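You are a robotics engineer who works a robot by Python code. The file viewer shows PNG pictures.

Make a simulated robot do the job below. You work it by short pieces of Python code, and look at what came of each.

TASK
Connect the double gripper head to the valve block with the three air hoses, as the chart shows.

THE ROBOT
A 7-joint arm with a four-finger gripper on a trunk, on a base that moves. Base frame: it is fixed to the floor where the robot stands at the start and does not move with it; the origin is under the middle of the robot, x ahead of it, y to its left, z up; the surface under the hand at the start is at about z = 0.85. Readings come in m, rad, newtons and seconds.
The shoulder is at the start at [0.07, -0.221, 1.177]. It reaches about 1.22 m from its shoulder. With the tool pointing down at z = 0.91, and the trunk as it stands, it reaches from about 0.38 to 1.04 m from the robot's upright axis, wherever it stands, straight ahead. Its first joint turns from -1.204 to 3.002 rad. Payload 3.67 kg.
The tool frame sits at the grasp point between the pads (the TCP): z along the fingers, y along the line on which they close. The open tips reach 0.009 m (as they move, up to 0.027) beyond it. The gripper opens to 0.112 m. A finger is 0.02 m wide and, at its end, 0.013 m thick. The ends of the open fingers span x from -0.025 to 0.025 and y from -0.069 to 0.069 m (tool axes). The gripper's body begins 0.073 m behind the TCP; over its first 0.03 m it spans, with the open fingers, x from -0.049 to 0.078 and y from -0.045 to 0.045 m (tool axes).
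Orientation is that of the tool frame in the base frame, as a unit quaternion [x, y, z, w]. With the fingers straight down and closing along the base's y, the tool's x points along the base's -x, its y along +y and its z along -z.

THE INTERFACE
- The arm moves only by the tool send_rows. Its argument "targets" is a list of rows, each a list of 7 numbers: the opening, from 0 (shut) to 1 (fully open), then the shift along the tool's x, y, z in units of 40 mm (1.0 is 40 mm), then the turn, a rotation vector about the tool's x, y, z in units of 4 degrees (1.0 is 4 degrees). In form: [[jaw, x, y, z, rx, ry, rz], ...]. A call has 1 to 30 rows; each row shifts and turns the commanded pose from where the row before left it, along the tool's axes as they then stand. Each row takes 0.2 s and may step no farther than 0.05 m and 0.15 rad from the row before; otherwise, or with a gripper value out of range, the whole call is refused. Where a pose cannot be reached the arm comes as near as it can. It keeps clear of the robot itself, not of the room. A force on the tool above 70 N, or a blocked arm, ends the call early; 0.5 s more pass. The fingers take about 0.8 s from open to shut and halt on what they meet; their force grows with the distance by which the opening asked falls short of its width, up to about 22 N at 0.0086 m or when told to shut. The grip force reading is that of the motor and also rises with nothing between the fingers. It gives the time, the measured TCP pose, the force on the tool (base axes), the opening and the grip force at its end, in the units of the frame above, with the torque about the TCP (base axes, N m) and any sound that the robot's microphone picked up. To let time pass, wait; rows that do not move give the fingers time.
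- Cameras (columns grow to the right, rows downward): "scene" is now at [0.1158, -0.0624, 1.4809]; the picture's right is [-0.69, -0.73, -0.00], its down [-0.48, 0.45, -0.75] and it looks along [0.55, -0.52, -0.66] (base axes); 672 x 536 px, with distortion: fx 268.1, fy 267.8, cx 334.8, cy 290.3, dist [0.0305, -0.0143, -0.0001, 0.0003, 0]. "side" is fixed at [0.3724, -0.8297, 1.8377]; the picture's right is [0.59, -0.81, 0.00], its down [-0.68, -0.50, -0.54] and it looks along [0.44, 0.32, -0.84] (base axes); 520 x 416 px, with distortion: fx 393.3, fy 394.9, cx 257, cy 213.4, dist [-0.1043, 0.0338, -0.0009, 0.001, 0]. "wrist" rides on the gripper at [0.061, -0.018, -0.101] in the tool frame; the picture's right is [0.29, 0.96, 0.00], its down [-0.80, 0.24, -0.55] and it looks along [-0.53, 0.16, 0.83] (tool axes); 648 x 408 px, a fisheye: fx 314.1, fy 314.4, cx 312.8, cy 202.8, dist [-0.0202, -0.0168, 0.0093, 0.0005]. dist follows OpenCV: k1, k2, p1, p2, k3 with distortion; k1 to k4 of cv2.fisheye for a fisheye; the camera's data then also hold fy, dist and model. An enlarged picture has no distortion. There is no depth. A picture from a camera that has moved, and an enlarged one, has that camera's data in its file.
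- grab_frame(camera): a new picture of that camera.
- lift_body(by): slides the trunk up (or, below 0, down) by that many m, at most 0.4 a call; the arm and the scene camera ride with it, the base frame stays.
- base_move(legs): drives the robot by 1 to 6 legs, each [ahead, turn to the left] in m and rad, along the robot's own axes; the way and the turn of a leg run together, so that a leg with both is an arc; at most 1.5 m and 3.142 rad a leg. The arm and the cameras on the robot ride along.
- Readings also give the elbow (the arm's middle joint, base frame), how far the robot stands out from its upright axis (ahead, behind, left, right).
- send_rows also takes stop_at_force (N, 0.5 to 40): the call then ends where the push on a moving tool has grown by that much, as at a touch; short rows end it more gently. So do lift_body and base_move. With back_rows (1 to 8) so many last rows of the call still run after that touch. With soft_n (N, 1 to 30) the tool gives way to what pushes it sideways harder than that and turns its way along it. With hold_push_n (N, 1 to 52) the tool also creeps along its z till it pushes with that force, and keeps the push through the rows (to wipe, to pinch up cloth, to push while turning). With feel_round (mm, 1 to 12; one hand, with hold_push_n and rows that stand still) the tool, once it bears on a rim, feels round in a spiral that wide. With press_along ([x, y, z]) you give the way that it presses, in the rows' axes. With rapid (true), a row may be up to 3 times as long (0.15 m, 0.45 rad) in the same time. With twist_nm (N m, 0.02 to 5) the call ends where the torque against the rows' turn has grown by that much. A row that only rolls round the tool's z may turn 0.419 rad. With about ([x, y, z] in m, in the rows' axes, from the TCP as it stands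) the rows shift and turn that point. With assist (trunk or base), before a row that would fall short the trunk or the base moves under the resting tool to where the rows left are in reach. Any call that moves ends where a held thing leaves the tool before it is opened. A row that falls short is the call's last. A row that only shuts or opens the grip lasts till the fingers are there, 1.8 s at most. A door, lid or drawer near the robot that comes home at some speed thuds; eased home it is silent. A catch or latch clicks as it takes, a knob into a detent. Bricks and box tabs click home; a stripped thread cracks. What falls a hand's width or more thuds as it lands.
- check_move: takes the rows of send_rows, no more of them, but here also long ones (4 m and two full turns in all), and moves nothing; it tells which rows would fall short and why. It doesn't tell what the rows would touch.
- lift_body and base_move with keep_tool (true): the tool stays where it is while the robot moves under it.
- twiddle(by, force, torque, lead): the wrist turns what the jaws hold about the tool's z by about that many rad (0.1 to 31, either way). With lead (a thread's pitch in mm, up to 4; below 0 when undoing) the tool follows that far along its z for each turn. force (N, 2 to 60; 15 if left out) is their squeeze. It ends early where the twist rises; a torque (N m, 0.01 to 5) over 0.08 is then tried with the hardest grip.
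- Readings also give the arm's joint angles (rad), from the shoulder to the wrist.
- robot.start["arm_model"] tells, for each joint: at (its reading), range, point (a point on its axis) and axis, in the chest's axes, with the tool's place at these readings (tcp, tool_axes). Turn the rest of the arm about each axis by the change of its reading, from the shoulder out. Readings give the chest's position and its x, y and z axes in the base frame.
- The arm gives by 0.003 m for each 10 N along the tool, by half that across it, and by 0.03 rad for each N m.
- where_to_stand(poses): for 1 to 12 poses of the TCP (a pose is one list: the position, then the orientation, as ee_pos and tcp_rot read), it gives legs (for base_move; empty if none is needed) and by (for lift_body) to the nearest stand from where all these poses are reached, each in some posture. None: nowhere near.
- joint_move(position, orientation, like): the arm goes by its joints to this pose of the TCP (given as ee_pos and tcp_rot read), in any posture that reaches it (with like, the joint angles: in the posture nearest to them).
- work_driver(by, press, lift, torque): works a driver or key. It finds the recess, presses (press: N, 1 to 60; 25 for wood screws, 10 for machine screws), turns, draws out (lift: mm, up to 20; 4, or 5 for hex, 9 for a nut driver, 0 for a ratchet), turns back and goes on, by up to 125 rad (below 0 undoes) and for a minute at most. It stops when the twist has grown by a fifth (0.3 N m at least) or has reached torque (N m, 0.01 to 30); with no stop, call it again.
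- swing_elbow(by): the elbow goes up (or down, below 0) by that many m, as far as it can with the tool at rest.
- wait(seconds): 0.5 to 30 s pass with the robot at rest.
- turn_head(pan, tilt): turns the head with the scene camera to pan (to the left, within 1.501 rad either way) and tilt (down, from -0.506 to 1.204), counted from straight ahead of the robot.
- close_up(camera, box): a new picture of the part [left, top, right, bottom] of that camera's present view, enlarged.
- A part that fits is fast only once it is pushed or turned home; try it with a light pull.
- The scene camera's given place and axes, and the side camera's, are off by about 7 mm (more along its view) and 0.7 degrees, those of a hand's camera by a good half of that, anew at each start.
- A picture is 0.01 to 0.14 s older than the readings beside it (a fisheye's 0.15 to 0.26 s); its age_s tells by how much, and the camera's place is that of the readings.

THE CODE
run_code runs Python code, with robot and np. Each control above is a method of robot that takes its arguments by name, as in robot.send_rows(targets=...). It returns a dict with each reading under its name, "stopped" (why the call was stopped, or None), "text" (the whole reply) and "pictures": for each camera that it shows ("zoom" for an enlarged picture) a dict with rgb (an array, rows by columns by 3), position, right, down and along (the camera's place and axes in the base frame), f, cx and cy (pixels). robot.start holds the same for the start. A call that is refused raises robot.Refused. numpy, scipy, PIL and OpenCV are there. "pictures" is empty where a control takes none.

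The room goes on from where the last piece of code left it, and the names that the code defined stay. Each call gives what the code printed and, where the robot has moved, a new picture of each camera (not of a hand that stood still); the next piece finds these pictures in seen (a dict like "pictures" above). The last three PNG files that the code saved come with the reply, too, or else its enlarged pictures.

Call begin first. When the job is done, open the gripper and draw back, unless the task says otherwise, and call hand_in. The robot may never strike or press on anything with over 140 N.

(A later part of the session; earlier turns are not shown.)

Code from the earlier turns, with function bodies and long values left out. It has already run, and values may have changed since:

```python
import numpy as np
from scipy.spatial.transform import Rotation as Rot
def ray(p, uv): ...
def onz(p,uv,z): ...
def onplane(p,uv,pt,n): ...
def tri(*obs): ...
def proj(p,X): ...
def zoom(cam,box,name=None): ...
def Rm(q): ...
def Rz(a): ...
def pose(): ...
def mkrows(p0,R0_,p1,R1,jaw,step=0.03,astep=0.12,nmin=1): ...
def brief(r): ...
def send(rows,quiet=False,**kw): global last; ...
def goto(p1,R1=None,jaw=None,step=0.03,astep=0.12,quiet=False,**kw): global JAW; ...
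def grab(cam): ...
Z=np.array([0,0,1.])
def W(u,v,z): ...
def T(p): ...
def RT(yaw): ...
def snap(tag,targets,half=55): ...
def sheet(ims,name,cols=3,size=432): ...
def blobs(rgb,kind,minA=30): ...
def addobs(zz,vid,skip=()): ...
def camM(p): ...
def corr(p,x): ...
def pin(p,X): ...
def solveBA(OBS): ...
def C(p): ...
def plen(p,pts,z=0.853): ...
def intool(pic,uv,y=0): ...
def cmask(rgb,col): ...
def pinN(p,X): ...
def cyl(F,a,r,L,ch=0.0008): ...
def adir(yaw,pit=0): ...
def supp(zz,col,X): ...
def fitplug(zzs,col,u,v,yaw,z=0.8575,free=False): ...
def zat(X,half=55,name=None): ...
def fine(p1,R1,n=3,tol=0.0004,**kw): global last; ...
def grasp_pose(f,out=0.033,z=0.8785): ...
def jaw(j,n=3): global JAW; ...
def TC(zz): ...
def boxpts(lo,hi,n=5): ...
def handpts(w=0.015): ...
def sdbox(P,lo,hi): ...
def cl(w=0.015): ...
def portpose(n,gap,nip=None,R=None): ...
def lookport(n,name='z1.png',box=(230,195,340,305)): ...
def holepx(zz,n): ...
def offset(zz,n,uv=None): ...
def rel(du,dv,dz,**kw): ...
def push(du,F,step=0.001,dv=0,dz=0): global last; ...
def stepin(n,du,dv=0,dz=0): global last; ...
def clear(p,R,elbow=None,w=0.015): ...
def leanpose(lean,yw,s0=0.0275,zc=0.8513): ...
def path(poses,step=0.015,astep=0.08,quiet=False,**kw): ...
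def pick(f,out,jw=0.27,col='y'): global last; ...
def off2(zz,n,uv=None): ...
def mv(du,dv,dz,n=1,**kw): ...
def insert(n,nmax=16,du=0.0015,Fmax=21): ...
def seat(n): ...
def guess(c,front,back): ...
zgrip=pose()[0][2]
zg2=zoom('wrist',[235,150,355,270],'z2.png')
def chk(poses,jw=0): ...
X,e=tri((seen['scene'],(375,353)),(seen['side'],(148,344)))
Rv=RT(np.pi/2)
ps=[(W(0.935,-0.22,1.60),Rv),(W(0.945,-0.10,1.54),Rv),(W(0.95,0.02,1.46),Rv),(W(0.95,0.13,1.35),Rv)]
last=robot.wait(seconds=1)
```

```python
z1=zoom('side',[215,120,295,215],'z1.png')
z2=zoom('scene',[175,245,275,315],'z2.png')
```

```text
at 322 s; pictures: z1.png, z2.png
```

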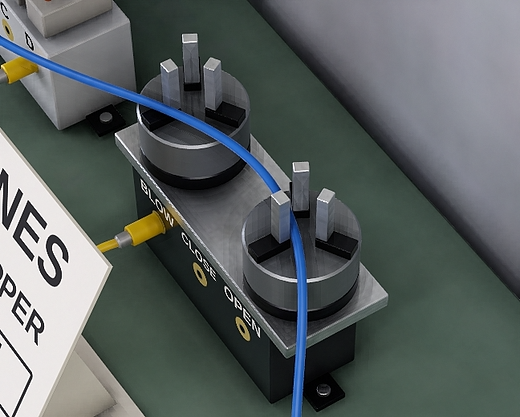

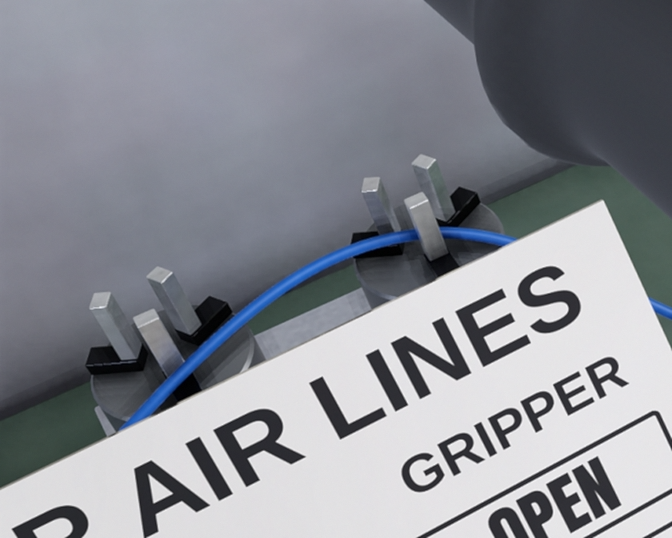

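```python
NIP=onz(TC(zg2),(275,466),zgrip-0.8575); print(NIP)
path([(W(0.935,0.345,0.97),RT(1.57)),(W(0.935,0.345,0.95),RT(1.2)),(W(0.935,0.345,0.94),RT(0.8)),(W(0.938,0.345,0.93),RT(0.4)),(W(0.943,0.335,0.924),RT(0))],step=0.01,stop_at_force=5); cl()
P,Rp=portpose('B',0.006)
if not last['stopped']:
    goto(P,Rp,step=0.005,stop_at_force=4); cl()
last=robot.wait(seconds=0.5); brief(last); print(last['joint angles'])
zB=lookport('B'); zoom('side',[160,80,250,170],'z2.png')
```

```text
[-0.0391  0.0008  0.0211]
t 328.1 pos [ 1.0003 -0.0265  0.9241] q [ 0.182  0.983 -0.001 -0.001] F [-0.1, 0.8, 0.0] T [-0.02, 0.01, 0.03] w 0.0146 g 21.8 stop: None
    ["joints allow a turn about the tool's z of: [2.094, -4.189]"]
at [0.9425 0.3361 0.9241] clear [(23, 'cam', 'chart'), (23, 'knuck', 'valve'), (25, 'fing', 'valve'), (28, 'knuck', 'pilot')] elbow [0.7418 0.0311 1.4584]
t 329.3 pos [ 0.996  -0.0415  0.922 ] q [ 0.181  0.983 -0.002  0.001] F [0.5, -0.4, 0.0] T [0.03, 0.03, -0.01] w 0.0146 g 22.1 stop: None
    ["joints allow a turn about the tool's z of: [2.094, -4.189]"]
at [0.9439 0.3205 0.922 ] clear [(22, 'knuck', 'valve'), (24, 'cam', 'chart'), (24, 'fing', 'valve'), (27, 'knuck', 'pilot')] elbow [0.7447 0.0206 1.4619]
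t 329.8 pos [ 0.9963 -0.0416  0.9222] q [ 0.182  0.983 -0.002  0.001] F [0.7, -0.8, -0.3] T [0.02, 0.01, 0.02] w 0.0146 g 22.0 stop: None
    ['mean force: [-0.45, 0.22, 0.04]']
[1.803, -0.269, 0.632, 1.237, -0.834, -0.792, 1.056]
pred port px [293.0075 309.7519] nip px [334.1126 237.3333]
at 330 s; pictures: scene, wrist, side, z1.png, z2.png
```

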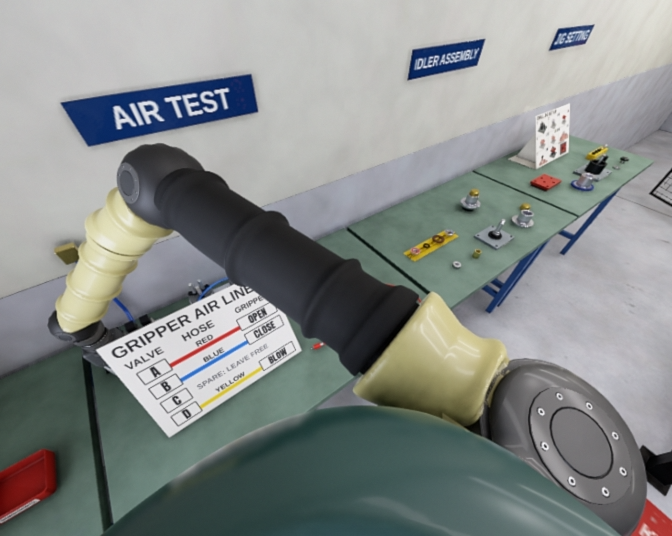

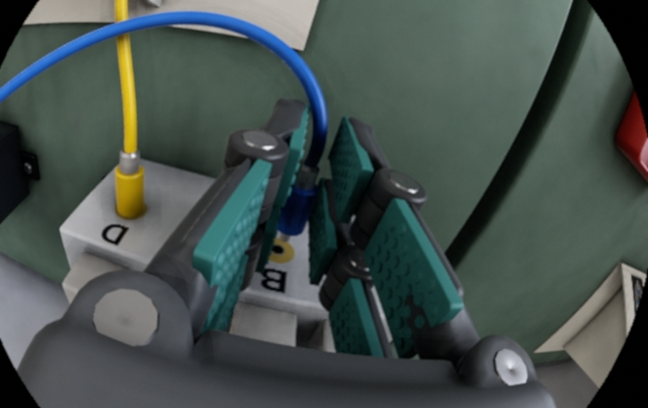

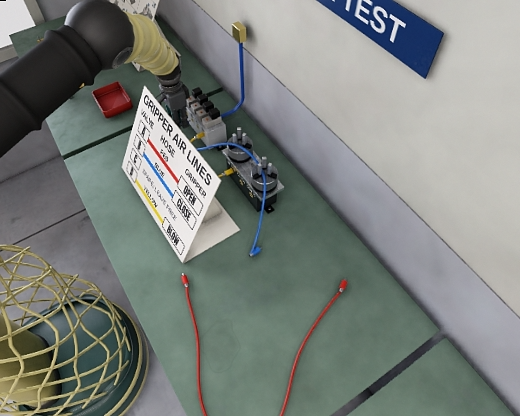

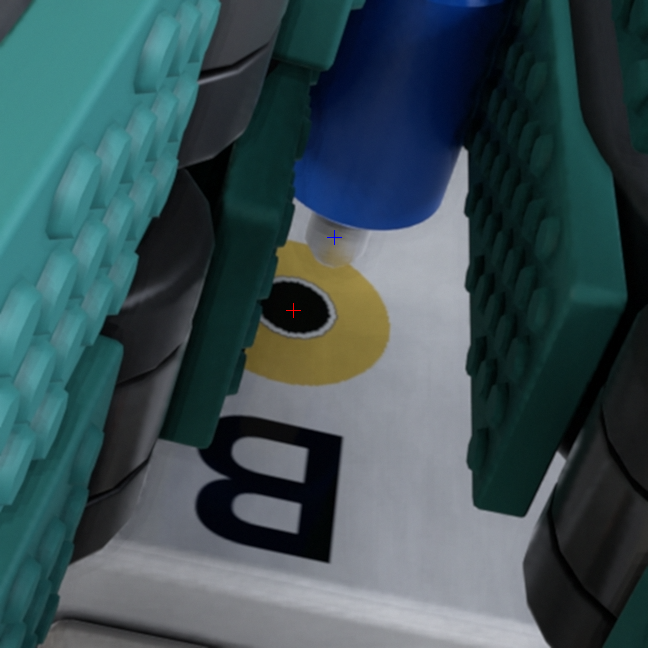

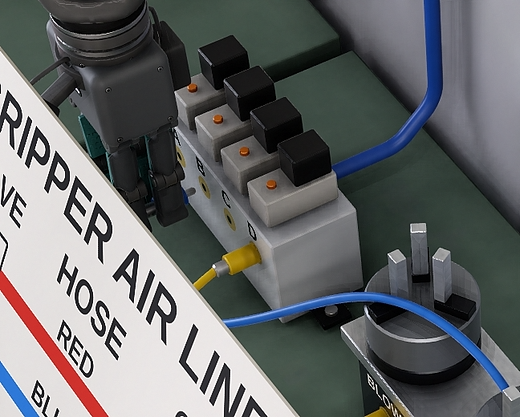

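```python
NIP=onz(TC(zB),(337,237),0.0211); print(NIP)
d=off2(zB,'B',(293,306))
mv(d[0]-0.0047,d[1],d[2],3,stop_at_force=4)
last=robot.wait(seconds=0.5); brief(last)
zB=lookport('B')
```

```text
[-0.039   0.0011  0.0211]
by readings [ 0.01   -0.0003 -0.001 ] with picture [ 0.0101 -0.0016 -0.0011]
t 331.5 pos [ 1.001  -0.047   0.9194] q [ 0.182  0.983 -0.002  0.001] F [0.7, 0.6, -0.2] T [0.03, -0.01, 0.03] w 0.0146 g 22.2 stop: None
    ['mean force: [-0.22, -0.45, -0.39]']
pred port px [328.5645 282.2276] nip px [337. 237.]
at 332 s; pictures: scene, wrist, side, z1.png
```

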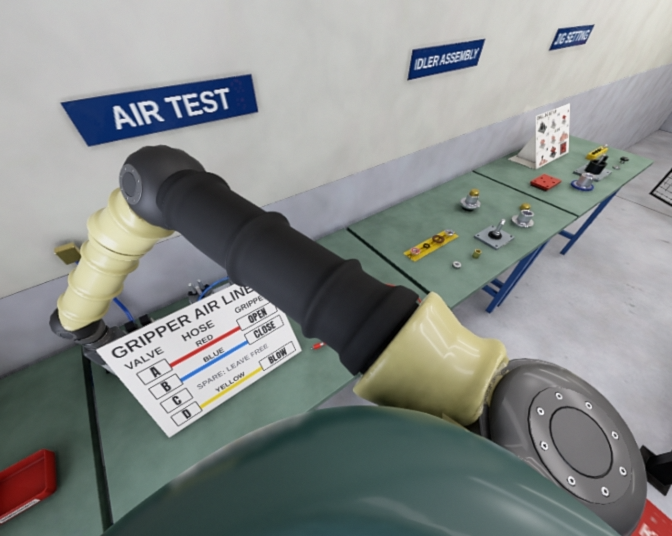

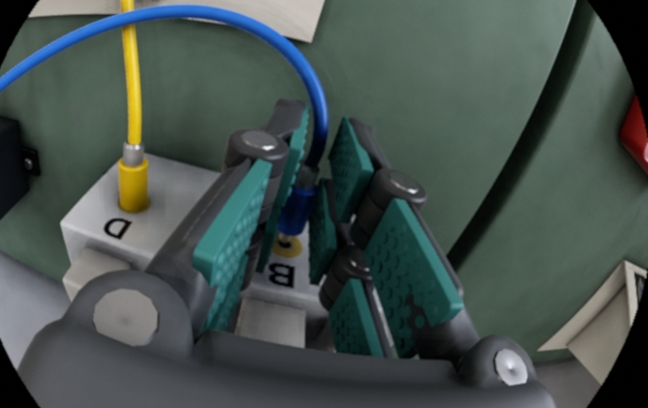

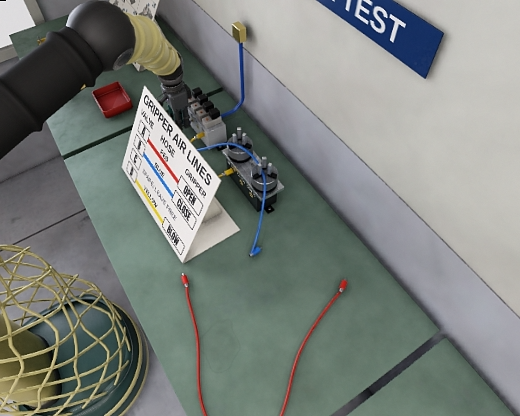

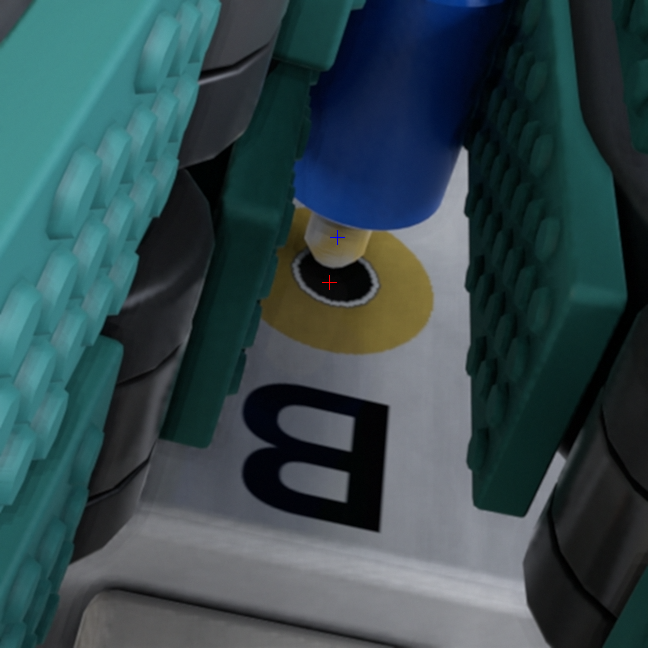

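```python
d=off2(zB,'B',(336,276))
mv(0,d[1]*0.8,d[2]*0.6)
ok=insert('B'); print(ok)
zB=lookport('B')
```

```text
by readings [0.0037 0.003  0.0018] with picture [0.0033 0.0009 0.0012]
TCP [0.952  0.3186 0.9213] tip [ 0.0004 -0.0015  0.    ] F [-1.1  1.  -0.4] M [-0.03 -0.    0.01] w 0.0146 []
TCP [0.9527 0.3206 0.9207] tip [ 0.0011  0.0004 -0.0005] F [-2.5 -0.   0.7] M [-0.05  0.05  0.01] w 0.0146 []
TCP [0.9547 0.3186 0.9205] tip [ 0.0032 -0.0016 -0.0007] F [-4.6 -1.1  0.7] M [-0.03  0.05  0.  ] w 0.0146 []
TCP [0.954  0.3193 0.9212] tip [ 0.0023 -0.0009 -0.0001] F [-6.4 -1.3  0.9] M [-0.04  0.09 -0.01] w 0.0146 []
TCP [0.9555 0.318  0.9208] tip [ 0.0038 -0.0021 -0.0006] F [-7.9 -0.8  1. ] M [-0.03  0.14 -0.03] w 0.0146 []
TCP [0.9564 0.3196 0.921 ] tip [ 0.0047 -0.0005 -0.0004] F [-10.6  -2.1   1.4] M [-0.01  0.18 -0.09] w 0.0146 []
TCP [0.9568 0.3194 0.921 ] tip [ 0.0051 -0.0007 -0.0005] F [-11.6  -0.4   1.7] M [0.   0.16 0.04] w 0.0146 []
TCP [0.9563 0.3198 0.9214] tip [ 0.0046 -0.0003 -0.0002] F [-14.8  -0.4   2.4] M [-0.    0.23 -0.02] w 0.0146 []
TCP [0.9601 0.3196 0.9205] tip [ 0.0083 -0.0006 -0.001 ] F [-12.   -0.5   2.2] M [-0.03  0.16 -0.02] w 0.0146 ['heard: snap']
True
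pred port px [356.5832 192.3085] nip px [337. 237.]
at 340 s; pictures: scene, wrist, side, z1.png
```

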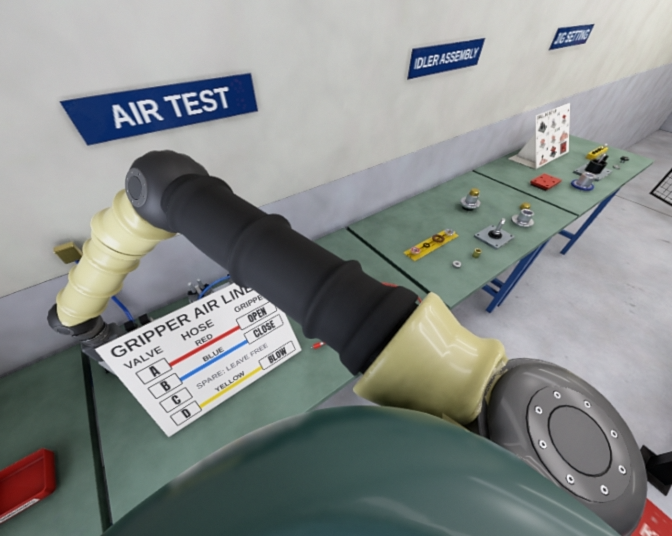

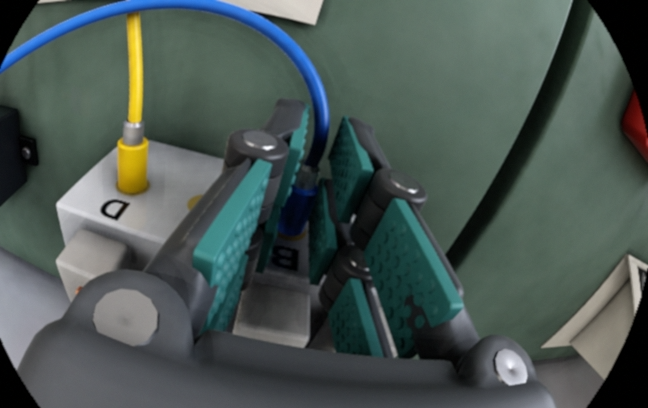

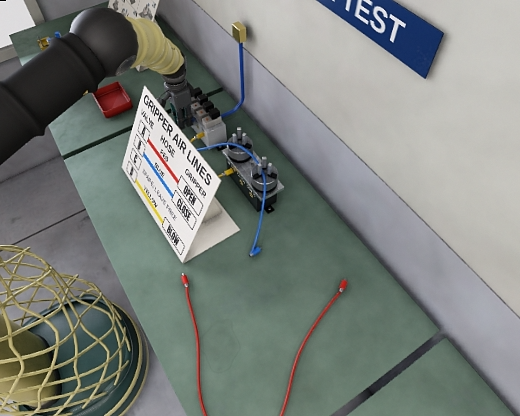

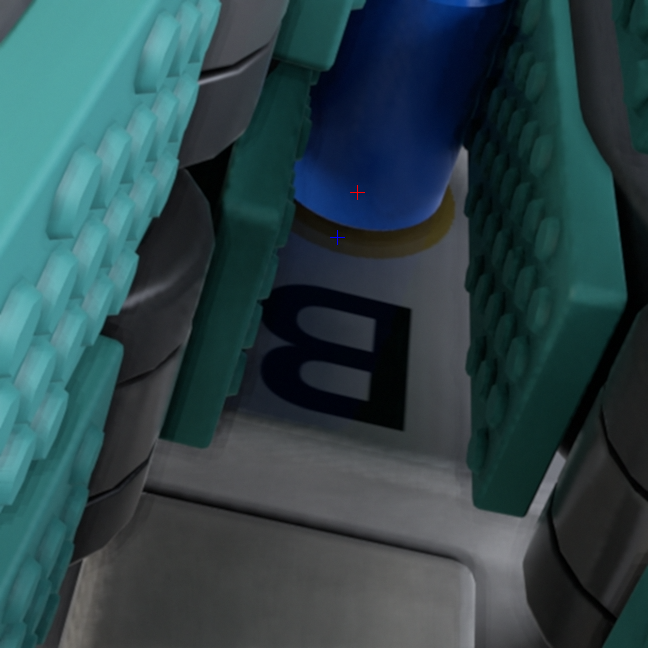

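```python
seat('B')
jaw(0.23,4)
goto(W(0.959,0.32,0.96),step=0.01,stop_at_force=5); cl(0.026)
zoom('wrist',[200,60,420,280],'z2.png')
if not last['stopped']:
    path([(W(0.963,0.33,0.99),RT(0)),(W(0.968,0.33,1.04),RT(0))],step=0.01,stop_at_force=5); cl(0.026)
if not last['stopped']:
    path([(W(0.968,0.3,1.18),RT(0)),(W(0.96,0.05,1.2),RT(0))],step=0.025); cl(0.026)
    jaw(0.9,2)
    goto(W(0.93,-0.1,1.2),RT(0))
    zoom('side',[220,140,300,270],'z3.png')
```

```text
TCP [0.9606 0.3196 0.9205] tip [ 0.0089 -0.0005 -0.001 ] F [-11.9  -0.7   2.4] M [0.01 0.17 0.02] w 0.0146 []
TCP [0.961  0.3199 0.9206] tip [ 0.0092 -0.0003 -0.001 ] F [-12.3  -1.8   2.6] M [-0.02  0.17 -0.09] w 0.0146 []
TCP [0.961  0.3199 0.9207] tip [ 0.0092 -0.0003 -0.0009] F [-15.6  -1.6   2.6] M [-0.04  0.21 -0.08] w 0.0146 []
TCP [0.9609 0.3199 0.9205] tip [ 0.0092 -0.0003 -0.0009] F [-6.5  0.6  1.2] M [ 0.01  0.11 -0.01] w 0.0146 []
TCP [0.9608 0.3199 0.9204] tip [ 0.0092 -0.0003 -0.0009] F [-1.4  1.3  0.5] M [ 0.02  0.07 -0.01] w 0.0146 []
TCP [0.9607 0.3198 0.9203] tip [ 0.0092 -0.0002 -0.0008] F [ 1.9  1.5 -0.6] M [ 0.01 -0.04  0.02] w 0.0146 []
TCP [0.9607 0.3198 0.9202] tip [ 0.0092 -0.0003 -0.0009] F [ 3.7  0.9 -0.4] M [ 0.05 -0.05  0.  ] w 0.0146 []
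TCP [0.9607 0.3198 0.9202] tip [ 0.0092 -0.0002 -0.0008] F [ 7.4  1.4 -2.2] M [ 0.04 -0.05  0.  ] w 0.0146 []
pred port px [349.6355 174.1614] nip px [337. 237.]
TCP [0.9607 0.3198 0.9203] tip [ 0.0092 -0.0002 -0.0008] F [2.5 1.1 0.2] M [ 0.02 -0.09  0.05] w 0.0146 []
t 349.7 pos [ 1.0109 -0.0484  0.9211] q [0.184 0.983 0.    0.001] F [-0.6, 0.3, -0.1] T [0.0, 0.0, 0.02] w 0.0258 g 0.0 stop: None
    ['mean force: [0.61, 0.18, 0.1]', "joints allow a turn about the tool's z of: [2.094, -4.189]"]
t 351.6 pos [ 1.0101 -0.0476  0.9599] q [0.184 0.983 0.    0.001] F [0.8, -0.3, 0.5] T [0.01, 0.0, 0.01] w 0.0258 g 0.3 stop: None
    ["joints allow a turn about the tool's z of: [2.094, -4.189]"]
at [0.9593 0.3199 0.9599] clear [(9, 'fing', 'valve'), (14, 'fing', 'pilot'), (15, 'knuck', 'pilot'), (19, 'cam', 'chart')] elbow [0.7449 0.0118 1.4834]
t 355.3 pos [ 1.022  -0.0421  1.0395] q [ 0.181  0.983 -0.002  0.   ] F [-0.4, -0.1, 0.5] T [0.02, 0.02, -0.02] w 0.0258 g 0.0 stop: None
    ["joints allow a turn about the tool's z of: [2.269, -4.189]"]
at [0.9684 0.3294 1.0395] clear [(25, 'cam', 'chart'), (35, 'fing', 'coil'), (53, 'fing', 'pilot'), (63, 'knuck', 'coil')] elbow [0.7339 0.0061 1.5309]
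t 359.7 pos [ 0.9116 -0.2988  1.2004] q [ 0.186  0.983  0.    -0.002] F [0.0, 0.3, 0.0] T [0.0, 0.0, 0.01] w 0.0258 g 0.1 stop: None
    ["joints allow a turn about the tool's z of: [2.793, -4.014]"]
at [0.958  0.0501 1.2004] clear [(82, 'fing', 'chart'), (110, 'knuck', 'chart'), (140, 'fing', 'jawL'), (163, 'fing', 'jawR')] elbow [ 0.6682 -0.2381  1.6715]
t 361.5 pos [ 0.9117 -0.2989  1.199 ] q [ 0.186  0.983  0.001 -0.002] F [-0.1, 0.4, 0.3] T [-0.01, -0.01, 0.01] w 0.1005 g 0.1 stop: None
    ['mean force: [0.21, -0.13, -0.02]', "joints allow a turn about the tool's z of: [2.793, -4.014]"]
t 363.3 pos [ 0.8317 -0.4295  1.1989] q [ 0.18   0.984 -0.001  0.003] F [-0.1, 0.5, 0.3] T [-0.02, 0.0, -0.01] w 0.1005 g 0.0 stop: None
    ["joints allow a turn about the tool's z of: [3.316, -3.84]"]
at 363 s; pictures: scene, wrist, side, z1.png, z2.png, z3.png
```

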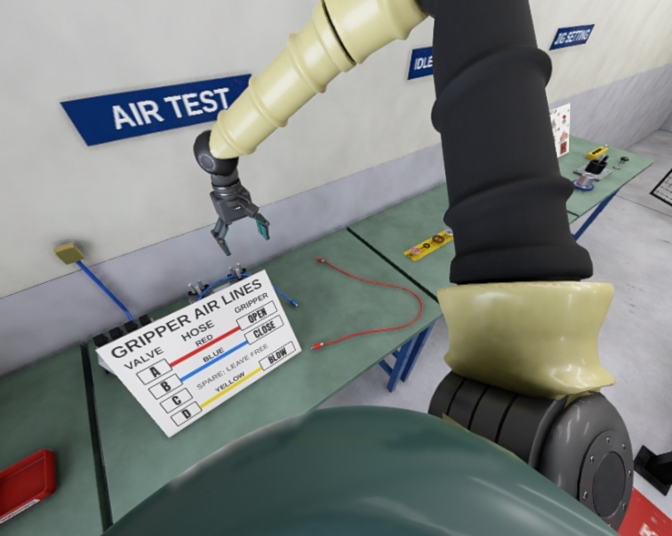

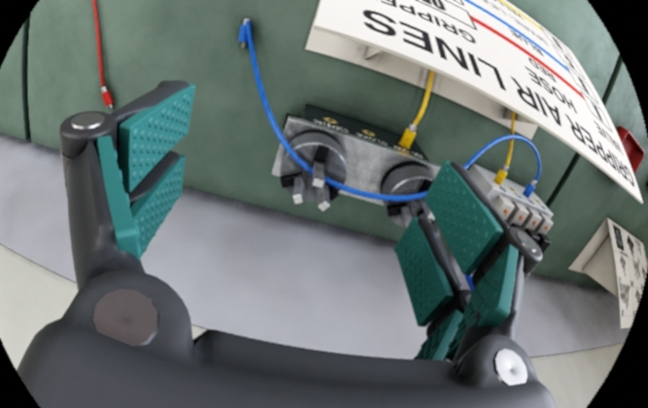

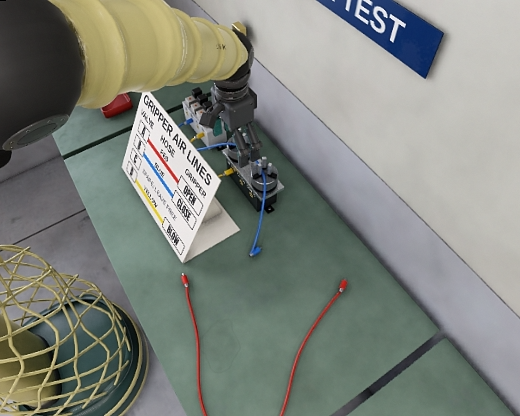

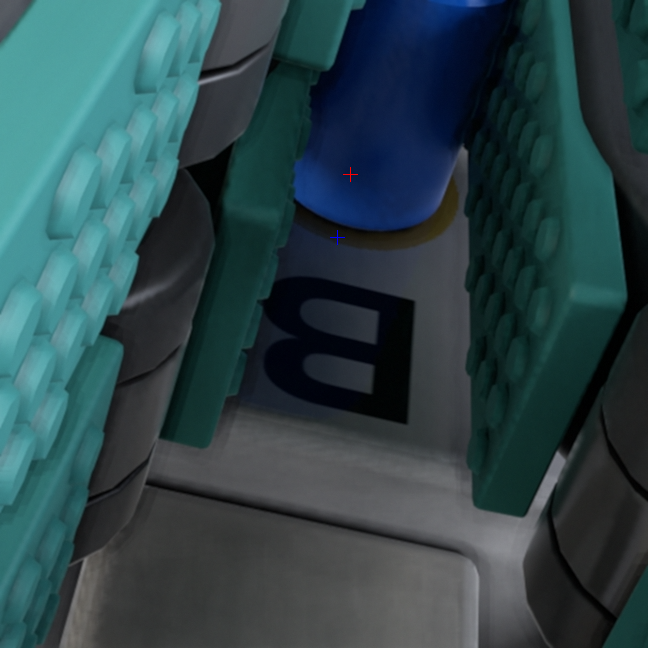

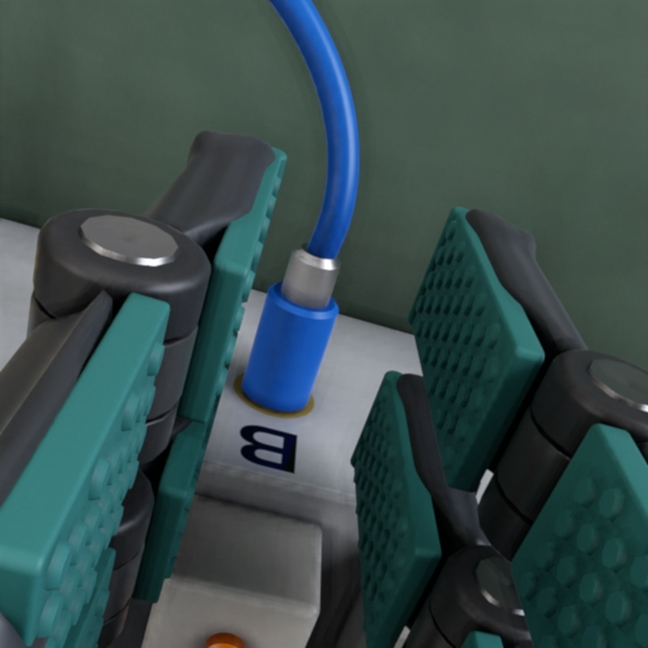

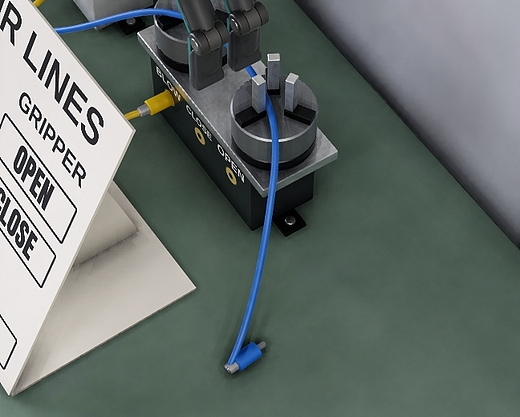

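```python
w0=grab('wrist'); z0=zoom('wrist',[200,0,340,200],'z0.png')
goto(W(0.90,-0.22,1.17),RT(0.1))
goto(W(0.88,-0.235,1.02),RT(0.1),jaw=0.8,step=0.02); cl(0.09)
last=robot.wait(seconds=0.5)
z1=zat(W(0.91,-0.19,0.87),70,'z1.png')
goto(W(0.88,-0.29,1.02),RT(1.4),step=0.02); cl(0.09)
last=robot.wait(seconds=0.5)
z2=zat(W(0.91,-0.19,0.87),70,'z2.png')
```

```text
t 364.8 pos [ 0.7577 -0.5296  1.1706] q [ 0.138  0.99  -0.001 -0.001] F [0.4, 0.0, 0.0] T [-0.01, 0.04, -0.02] w 0.1005 g 0.1 stop: None
    ["joints allow a turn about the tool's z of: [3.665, -3.665]"]
t 367.0 pos [ 0.7394 -0.5336  1.0223] q [ 0.134  0.991  0.    -0.001] F [0.5, 0.3, -0.4] T [0.01, 0.01, -0.01] w 0.0892 g 0.2 stop: None
    ["joints allow a turn about the tool's z of: [4.189, -3.665]"]
at [ 0.8821 -0.231   1.0223] clear [(50, 'knuck', 'chart'), (61, 'fing', 'chart'), (67, 'body', 'chart'), (98, 'box', 'chart')] elbow [ 0.6192 -0.4314  1.5957]
t 370.2 pos [ 0.7157 -0.5887  1.0185] q [-0.496  0.869  0.003  0.001] F [0.4, 0.0, -0.1] T [0.03, -0.01, 0.0] w 0.0892 g 0.1 stop: None
    ["joints allow a turn about the tool's z of: [5.585, -2.269]"]
at [ 0.8799 -0.2909  1.0185] clear [(123, 'box', 'chart'), (137, 'knuck', 'chart'), (140, 'fing', 'chart'), (141, 'body', 'chart')] elbow [ 0.5741 -0.5039  1.5443]
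at 371 s; pictures: scene, wrist, side, z0.png, z1.png, z2.png
```

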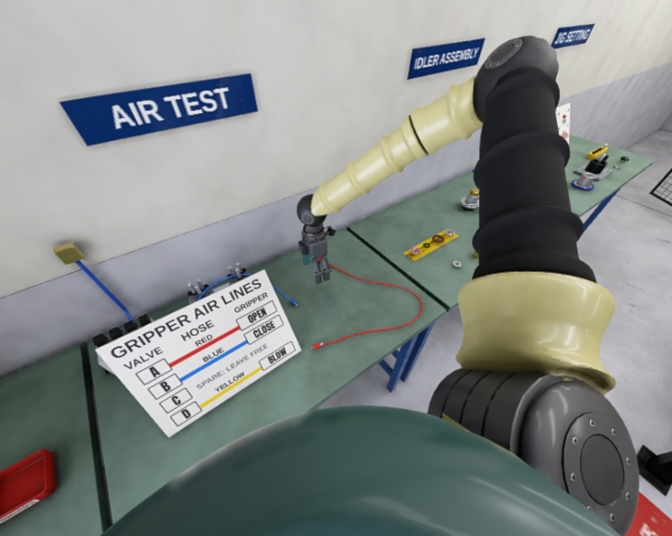

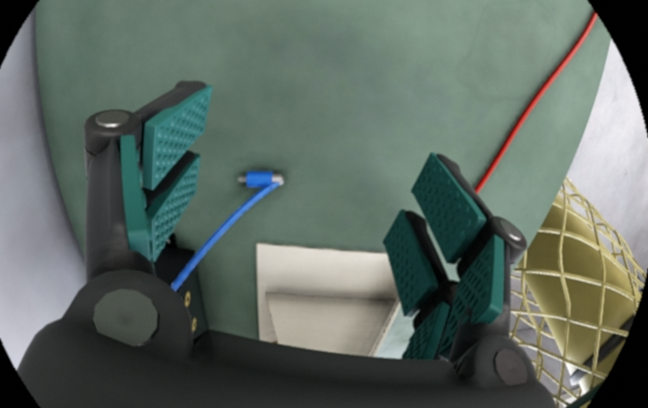

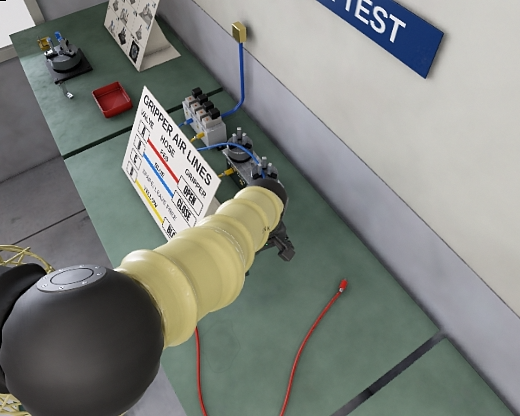

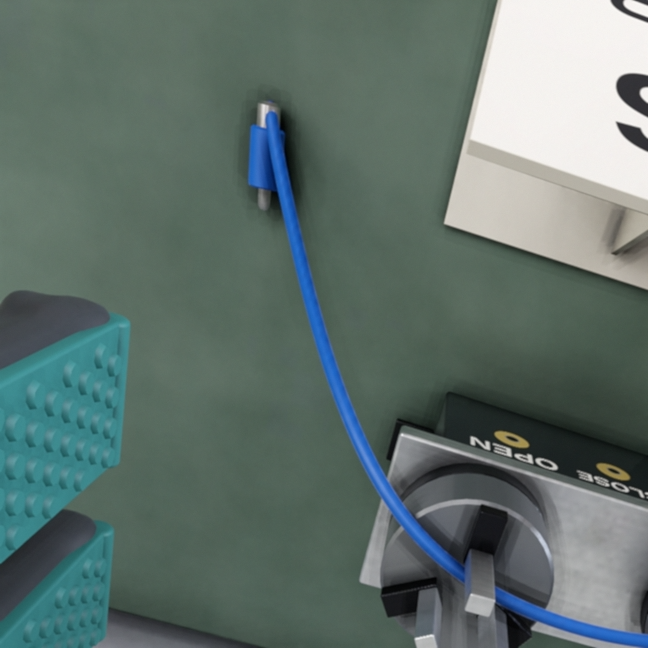

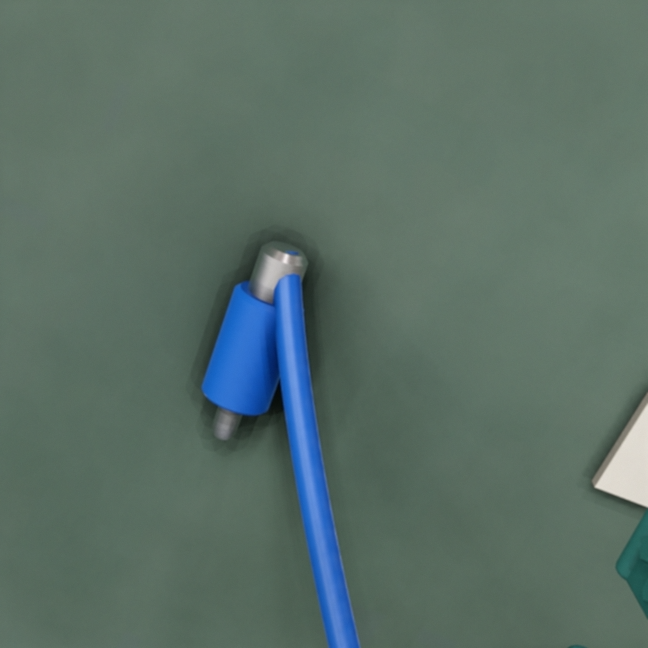

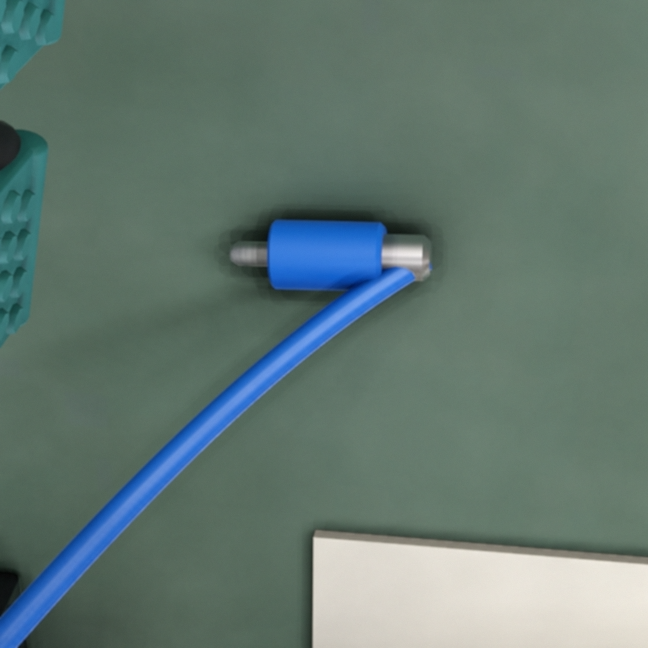

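```python
def tricurve(pa,ptsa,pb,curveb):
    cb=np.array(curveb,float); t=np.linspace(0,len(cb)-1,300); cbi=np.stack([np.interp(t,range(len(cb)),cb[:,k]) for k in (0,1)],1)
    out=[]
    for a in ptsa:
        best=min((tri((pa,a),(pb,b)) for b in cbi),key=lambda r:r[1][0]); out.append(best[0]); print(a,T(best[0]),best[1])
    return np.array(out)
H=tricurve(C(z2),[(400,280),(330,320),(260,378),(180,455),(100,535),(5,635)],C(z1),[(288,280),(293,350),(303,430),(320,530),(342,645),(355,700)])
H0=tricurve(C(z2),[(260,378),(180,455),(100,535),(5,635)],C(z0),[(272,115),(283,180),(303,270),(328,360),(358,440),(395,505),(450,565),(510,603),(580,630),(645,640)])
c=C(z2); print('plug front',T(onz(c,(268,255),0.8575)),'joint',T(onz(c,(428,257),0.8575)))
print([T(onz(C(z0),q,0.992)) for q in [(395,505),(450,565),(510,603),(580,630),(645,640)]])
```

```text
(400, 280) [ 0.8995 -0.1996  0.8634] [0.0005, 0.0005]
(330, 320) [ 0.9128 -0.1921  0.8703] [0.0, 0.0]
(260, 378) [ 0.9252 -0.1842  0.8831] [0.0001, 0.0001]
(180, 455) [ 0.9381 -0.175   0.8997] [0.0, 0.0]
(100, 535) [ 0.9502 -0.1657  0.9153] [0.0, 0.0]
(5, 635) [ 0.9525 -0.1664  0.9363] [0.0093, 0.0093]
(260, 378) [ 0.9255 -0.1828  0.8813] [0.0001, 0.0001]
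(180, 455) [ 0.9387 -0.173   0.8973] [0.0, 0.0]
(100, 535) [ 0.9513 -0.163   0.9125] [0.0002, 0.0002]
(5, 635) [ 0.9642 -0.1519  0.9306] [0.0002, 0.0002]
plug front [ 0.9284 -0.1987  0.8575] joint [ 0.8938 -0.203   0.8575]
[array([ 1.0045, -0.1027,  0.992 ]), array([ 1.0237, -0.0736,  0.992 ]), array([ 1.0334, -0.0433,  0.992 ]), array([ 1.0369, -0.009 ,  0.992 ]), array([1.0328, 0.0207, 0.992 ])]
at 371 s; pictures: none, as the robot has not moved
```

```python
G=W(0.942,-0.171,0.9025); hy=np.arctan2(0.0198,0.0258); lean=0.74
Rh=RT(hy)@Rot.from_rotvec([0,-lean,0]).as_matrix()
print(T(-Rh[:,0]), T(H0[2]-H0[0])/np.linalg.norm(H0[2]-H0[0]))
Ph=G-Rh@np.array([0,0.0008,0.018]); print(T(Ph),clear(Ph,Rh,None,0.035))
chk([(Ph-Rh[:,2]*0.06,Rh),(Ph,Rh)],0.3)
goto(Ph-Rh[:,2]*0.06,Rh,jaw=0.3,step=0.02); cl(0.035)
zat(G,80,'z1.png')
goto(Ph,Rh,step=0.006,stop_at_force=4); cl(0.035)
zat(G,90,'z2.png')
```

```text
[0.5858 0.4496 0.6743] [0.5714 0.4392 0.6932]
[ 0.9329 -0.179   0.9158] [(57, 'fing', 'plate'), (66, 'fing', 'head'), (67, 'body', 'chart'), (76, 'knuck', 'plate')]
5 every row is in reach
t 372.9 pos [ 0.7677 -0.5125  0.9607] q [-0.135  0.923  0.053  0.356] F [-0.4, 0.1, 0.4] T [0.02, 0.01, 0.01] w 0.0339 g 0.0 stop: None
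    ["joints allow a turn about the tool's z of: [2.618, -4.363]"]
at [ 0.9009 -0.2011  0.9607] clear [(66, 'body', 'chart'), (71, 'knuck', 'chart'), (85, 'box', 'chart'), (92, 'fing', 'chart')] elbow [ 0.5125 -0.5804  1.3978]
t 375.9 pos [ 0.8047 -0.5055  0.9154] q [-0.132  0.923  0.048  0.358] F [-0.5, 0.6, 1.0] T [-0.01, 0.01, 0.01] w 0.0339 g 0.1 stop: None
    ["joints allow a turn about the tool's z of: [2.793, -4.363]"]
at [ 0.9329 -0.1812  0.9154] clear [(58, 'fing', 'plate'), (67, 'fing', 'head'), (68, 'body', 'chart'), (77, 'knuck', 'plate')] elbow [ 0.55   -0.5588  1.3582]
at 376 s; pictures: scene, wrist, side, z1.png, z2.png
```

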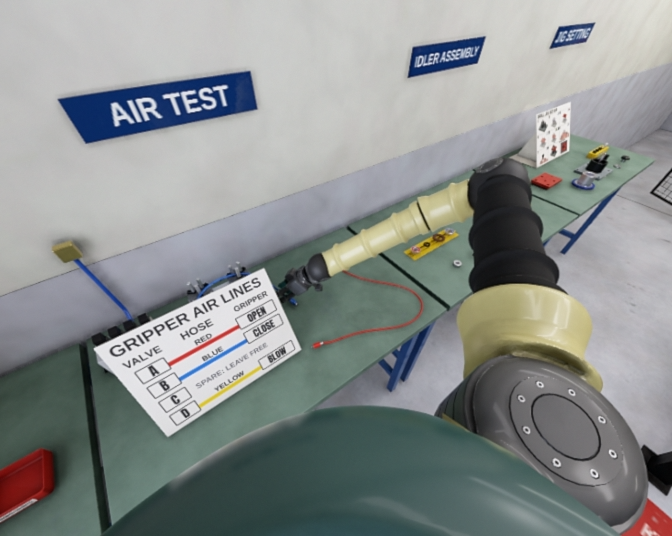

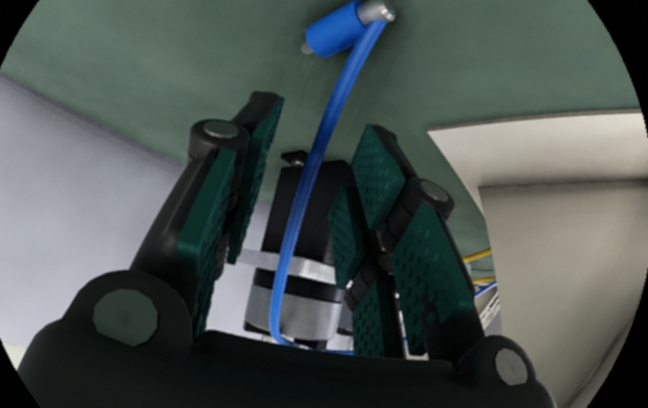

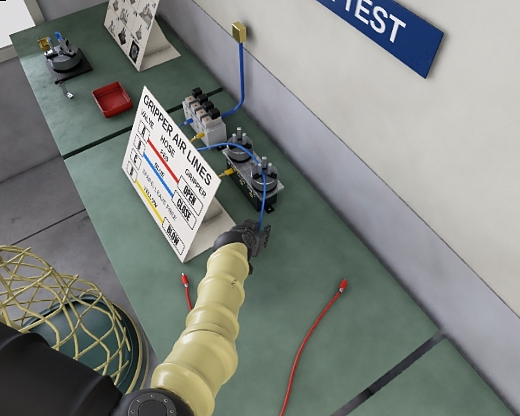

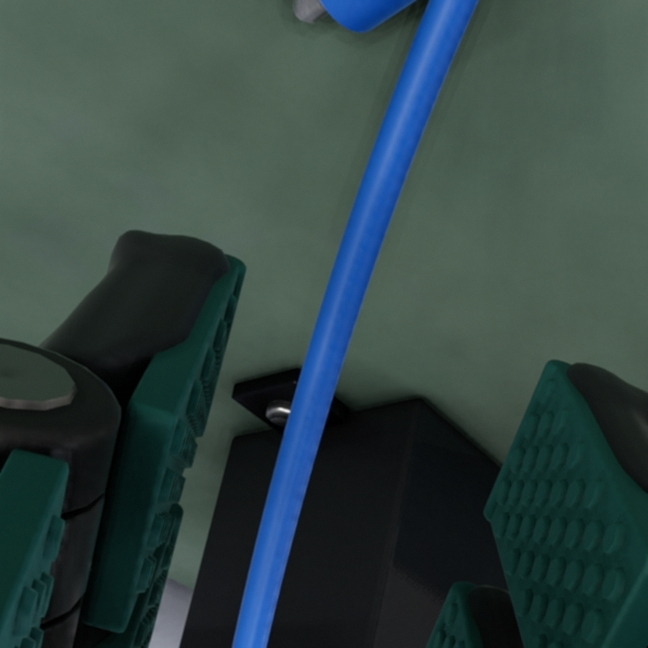

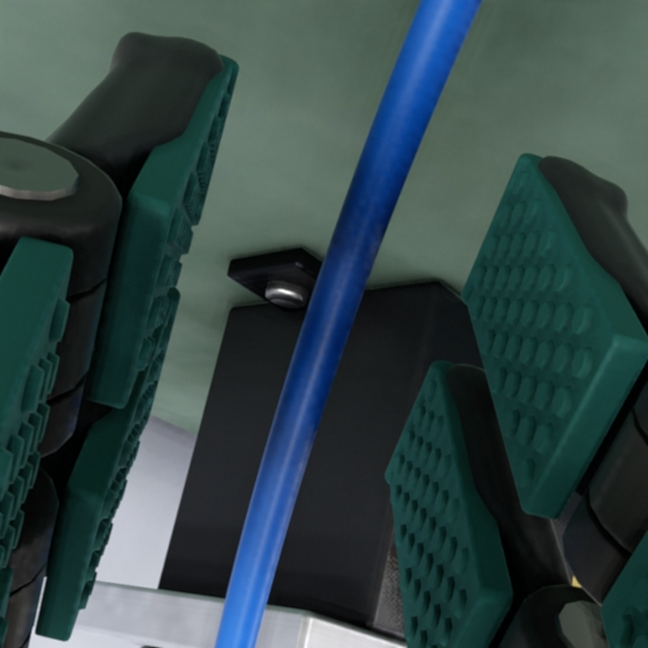

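```python
jaw(0.09,3); jaw(0.02,4)
def RL(yaw,lean): return RT(yaw)@Rot.from_rotvec([0,-lean,0]).as_matrix()
ps=[(W(0.928,-0.19,0.96),RL(hy,0.5)),(W(0.928,-0.195,1.03),RL(hy+0.1,0.25)),(W(0.93,-0.195,1.10),RL(hy+0.2,0.1)),(W(0.935,-0.185,1.15),RL(hy+0.3,0.1))]
for pk,Rk in ps: print(clear(pk,Rk,None,0.006)[:2])
path(ps,step=0.01,stop_at_force=4); cl(0.006)
last=robot.wait(seconds=1); brief(last)
zoom('scene',[170,190,330,320],'z1.png'); zoom('side',[190,110,310,240],'z2.png')
```

```text
t 376.9 pos [ 0.8045 -0.506   0.9152] q [-0.132  0.923  0.048  0.358] F [0.2, 0.7, -0.9] T [0.02, -0.02, -0.01] w 0.0102 g 0.2 stop: None
    ['mean force: [0.11, -0.12, -0.01]', "joints allow a turn about the tool's z of: [2.793, -4.363]"]
t 378.5 pos [ 0.8042 -0.5055  0.9154] q [-0.132  0.923  0.049  0.359] F [0.2, 0.0, 0.3] T [0.03, -0.04, 0.01] w 0.0051 g 6.9 stop: None
    ['mean force: [0.11, 0.26, 0.11]', "joints allow a turn about the tool's z of: [2.793, -4.363]"]
[(57, 'body', 'chart'), (65, 'fing', 'plate')]
[(44, 'body', 'chart'), (51, 'knuck', 'chart')]
[(49, 'knuck', 'chart'), (73, 'body', 'chart')]
[(64, 'knuck', 'chart'), (69, 'fing', 'chart')]
t 388.7 pos [ 0.8044 -0.5101  1.1507] q [-0.287  0.956  0.013  0.05 ] F [0.2, 0.7, -0.6] T [-0.03, -0.02, 0.01] w 0.0051 g 7.2 stop: None
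    ["joints allow a turn about the tool's z of: [4.712, -2.793]"]
at [ 0.9342 -0.1856  1.1507] clear [(65, 'knuck', 'chart'), (69, 'fing', 'chart'), (116, 'body', 'chart'), (133, 'box', 'chart')] elbow [ 0.5832 -0.4576  1.6036]
t 389.9 pos [ 0.8048 -0.5106  1.1509] q [-0.286  0.957  0.014  0.051] F [0.1, 0.5, -1.7] T [0.03, -0.02, 0.0] w 0.0051 g 7.5 stop: None
    ['mean force: [-0.06, -0.02, -0.12]']
at 390 s; pictures: scene, wrist, side, z1.png, z2.png
```

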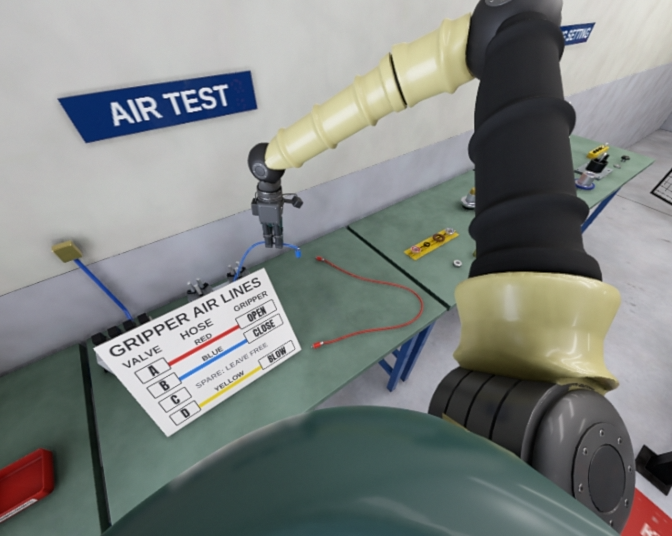

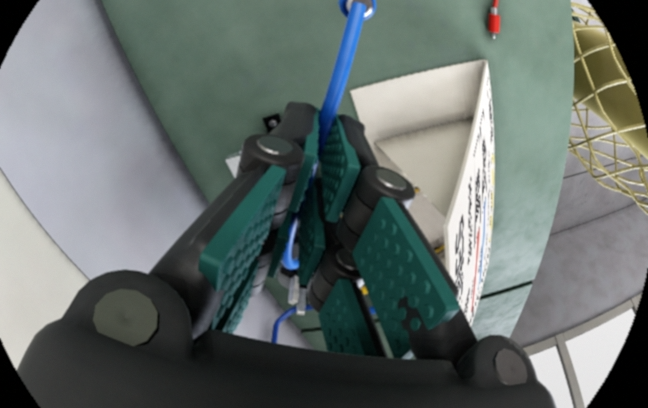

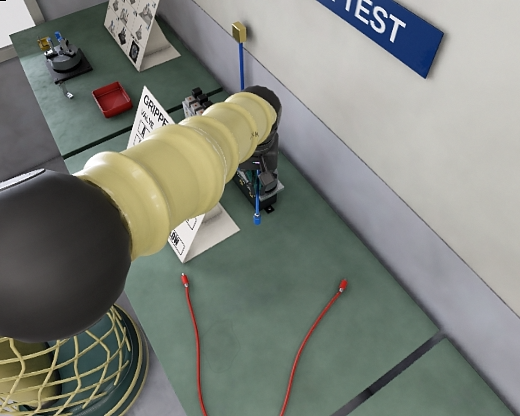

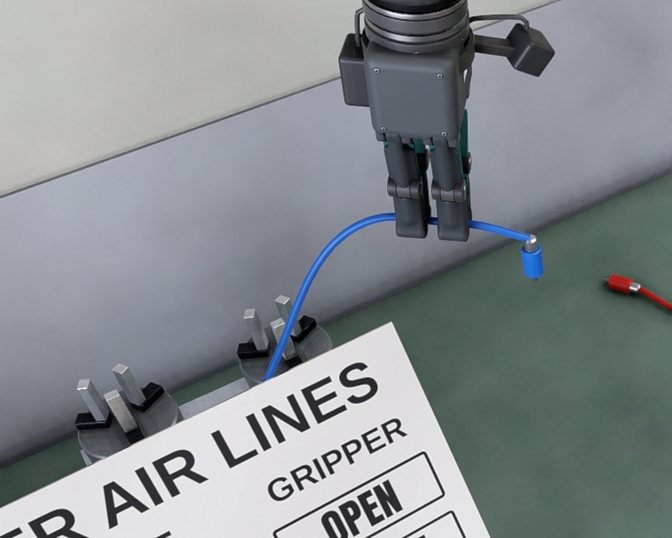

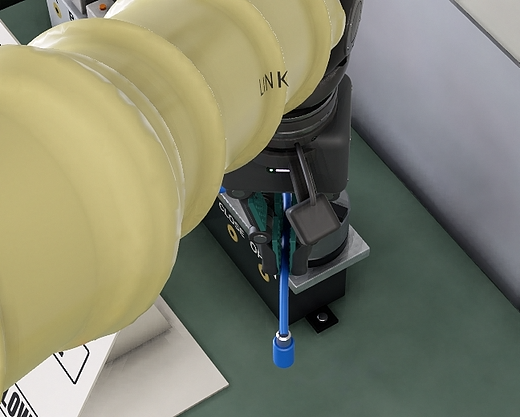

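```python
ps=[(W(0.93,-0.2,1.13),RL(1.5,0)),(W(0.925,-0.25,1.04),RL(1.65,0)),(W(0.925,-0.285,0.94),RL(1.65,0))]
path(ps,step=0.01,stop_at_force=3); cl(0.006)
last=robot.wait(seconds=2); brief(last)
zsc=zoom('scene',[250,220,370,330],'z1.png'); zsi=zoom('side',[190,120,330,300],'z2.png')
```

```text
t 400.4 pos [ 0.7602 -0.6001  0.9397] q [-0.598  0.802  0.001  0.002] F [0.4, -0.2, -0.3] T [0.0, -0.02, -0.01] w 0.0051 g 7.1 stop: None
    ["joints allow a turn about the tool's z of: [5.76, -1.92]"]
at [ 0.9255 -0.2855  0.9397] clear [(130, 'box', 'chart'), (133, 'ball', 'chart'), (142, 'fl', 'chart'), (142, 'forearm', 'chart')] elbow [ 0.62   -0.485   1.4793]
t 402.6 pos [ 0.7602 -0.6     0.94  ] q [-0.598  0.802  0.001  0.002] F [0.3, -0.2, -1.0] T [0.03, -0.04, 0.01] w 0.0051 g 7.0 stop: None
    ['mean force: [-0.24, -0.02, -0.15]']
at 403 s; pictures: scene, wrist, side, z1.png, z2.png
```

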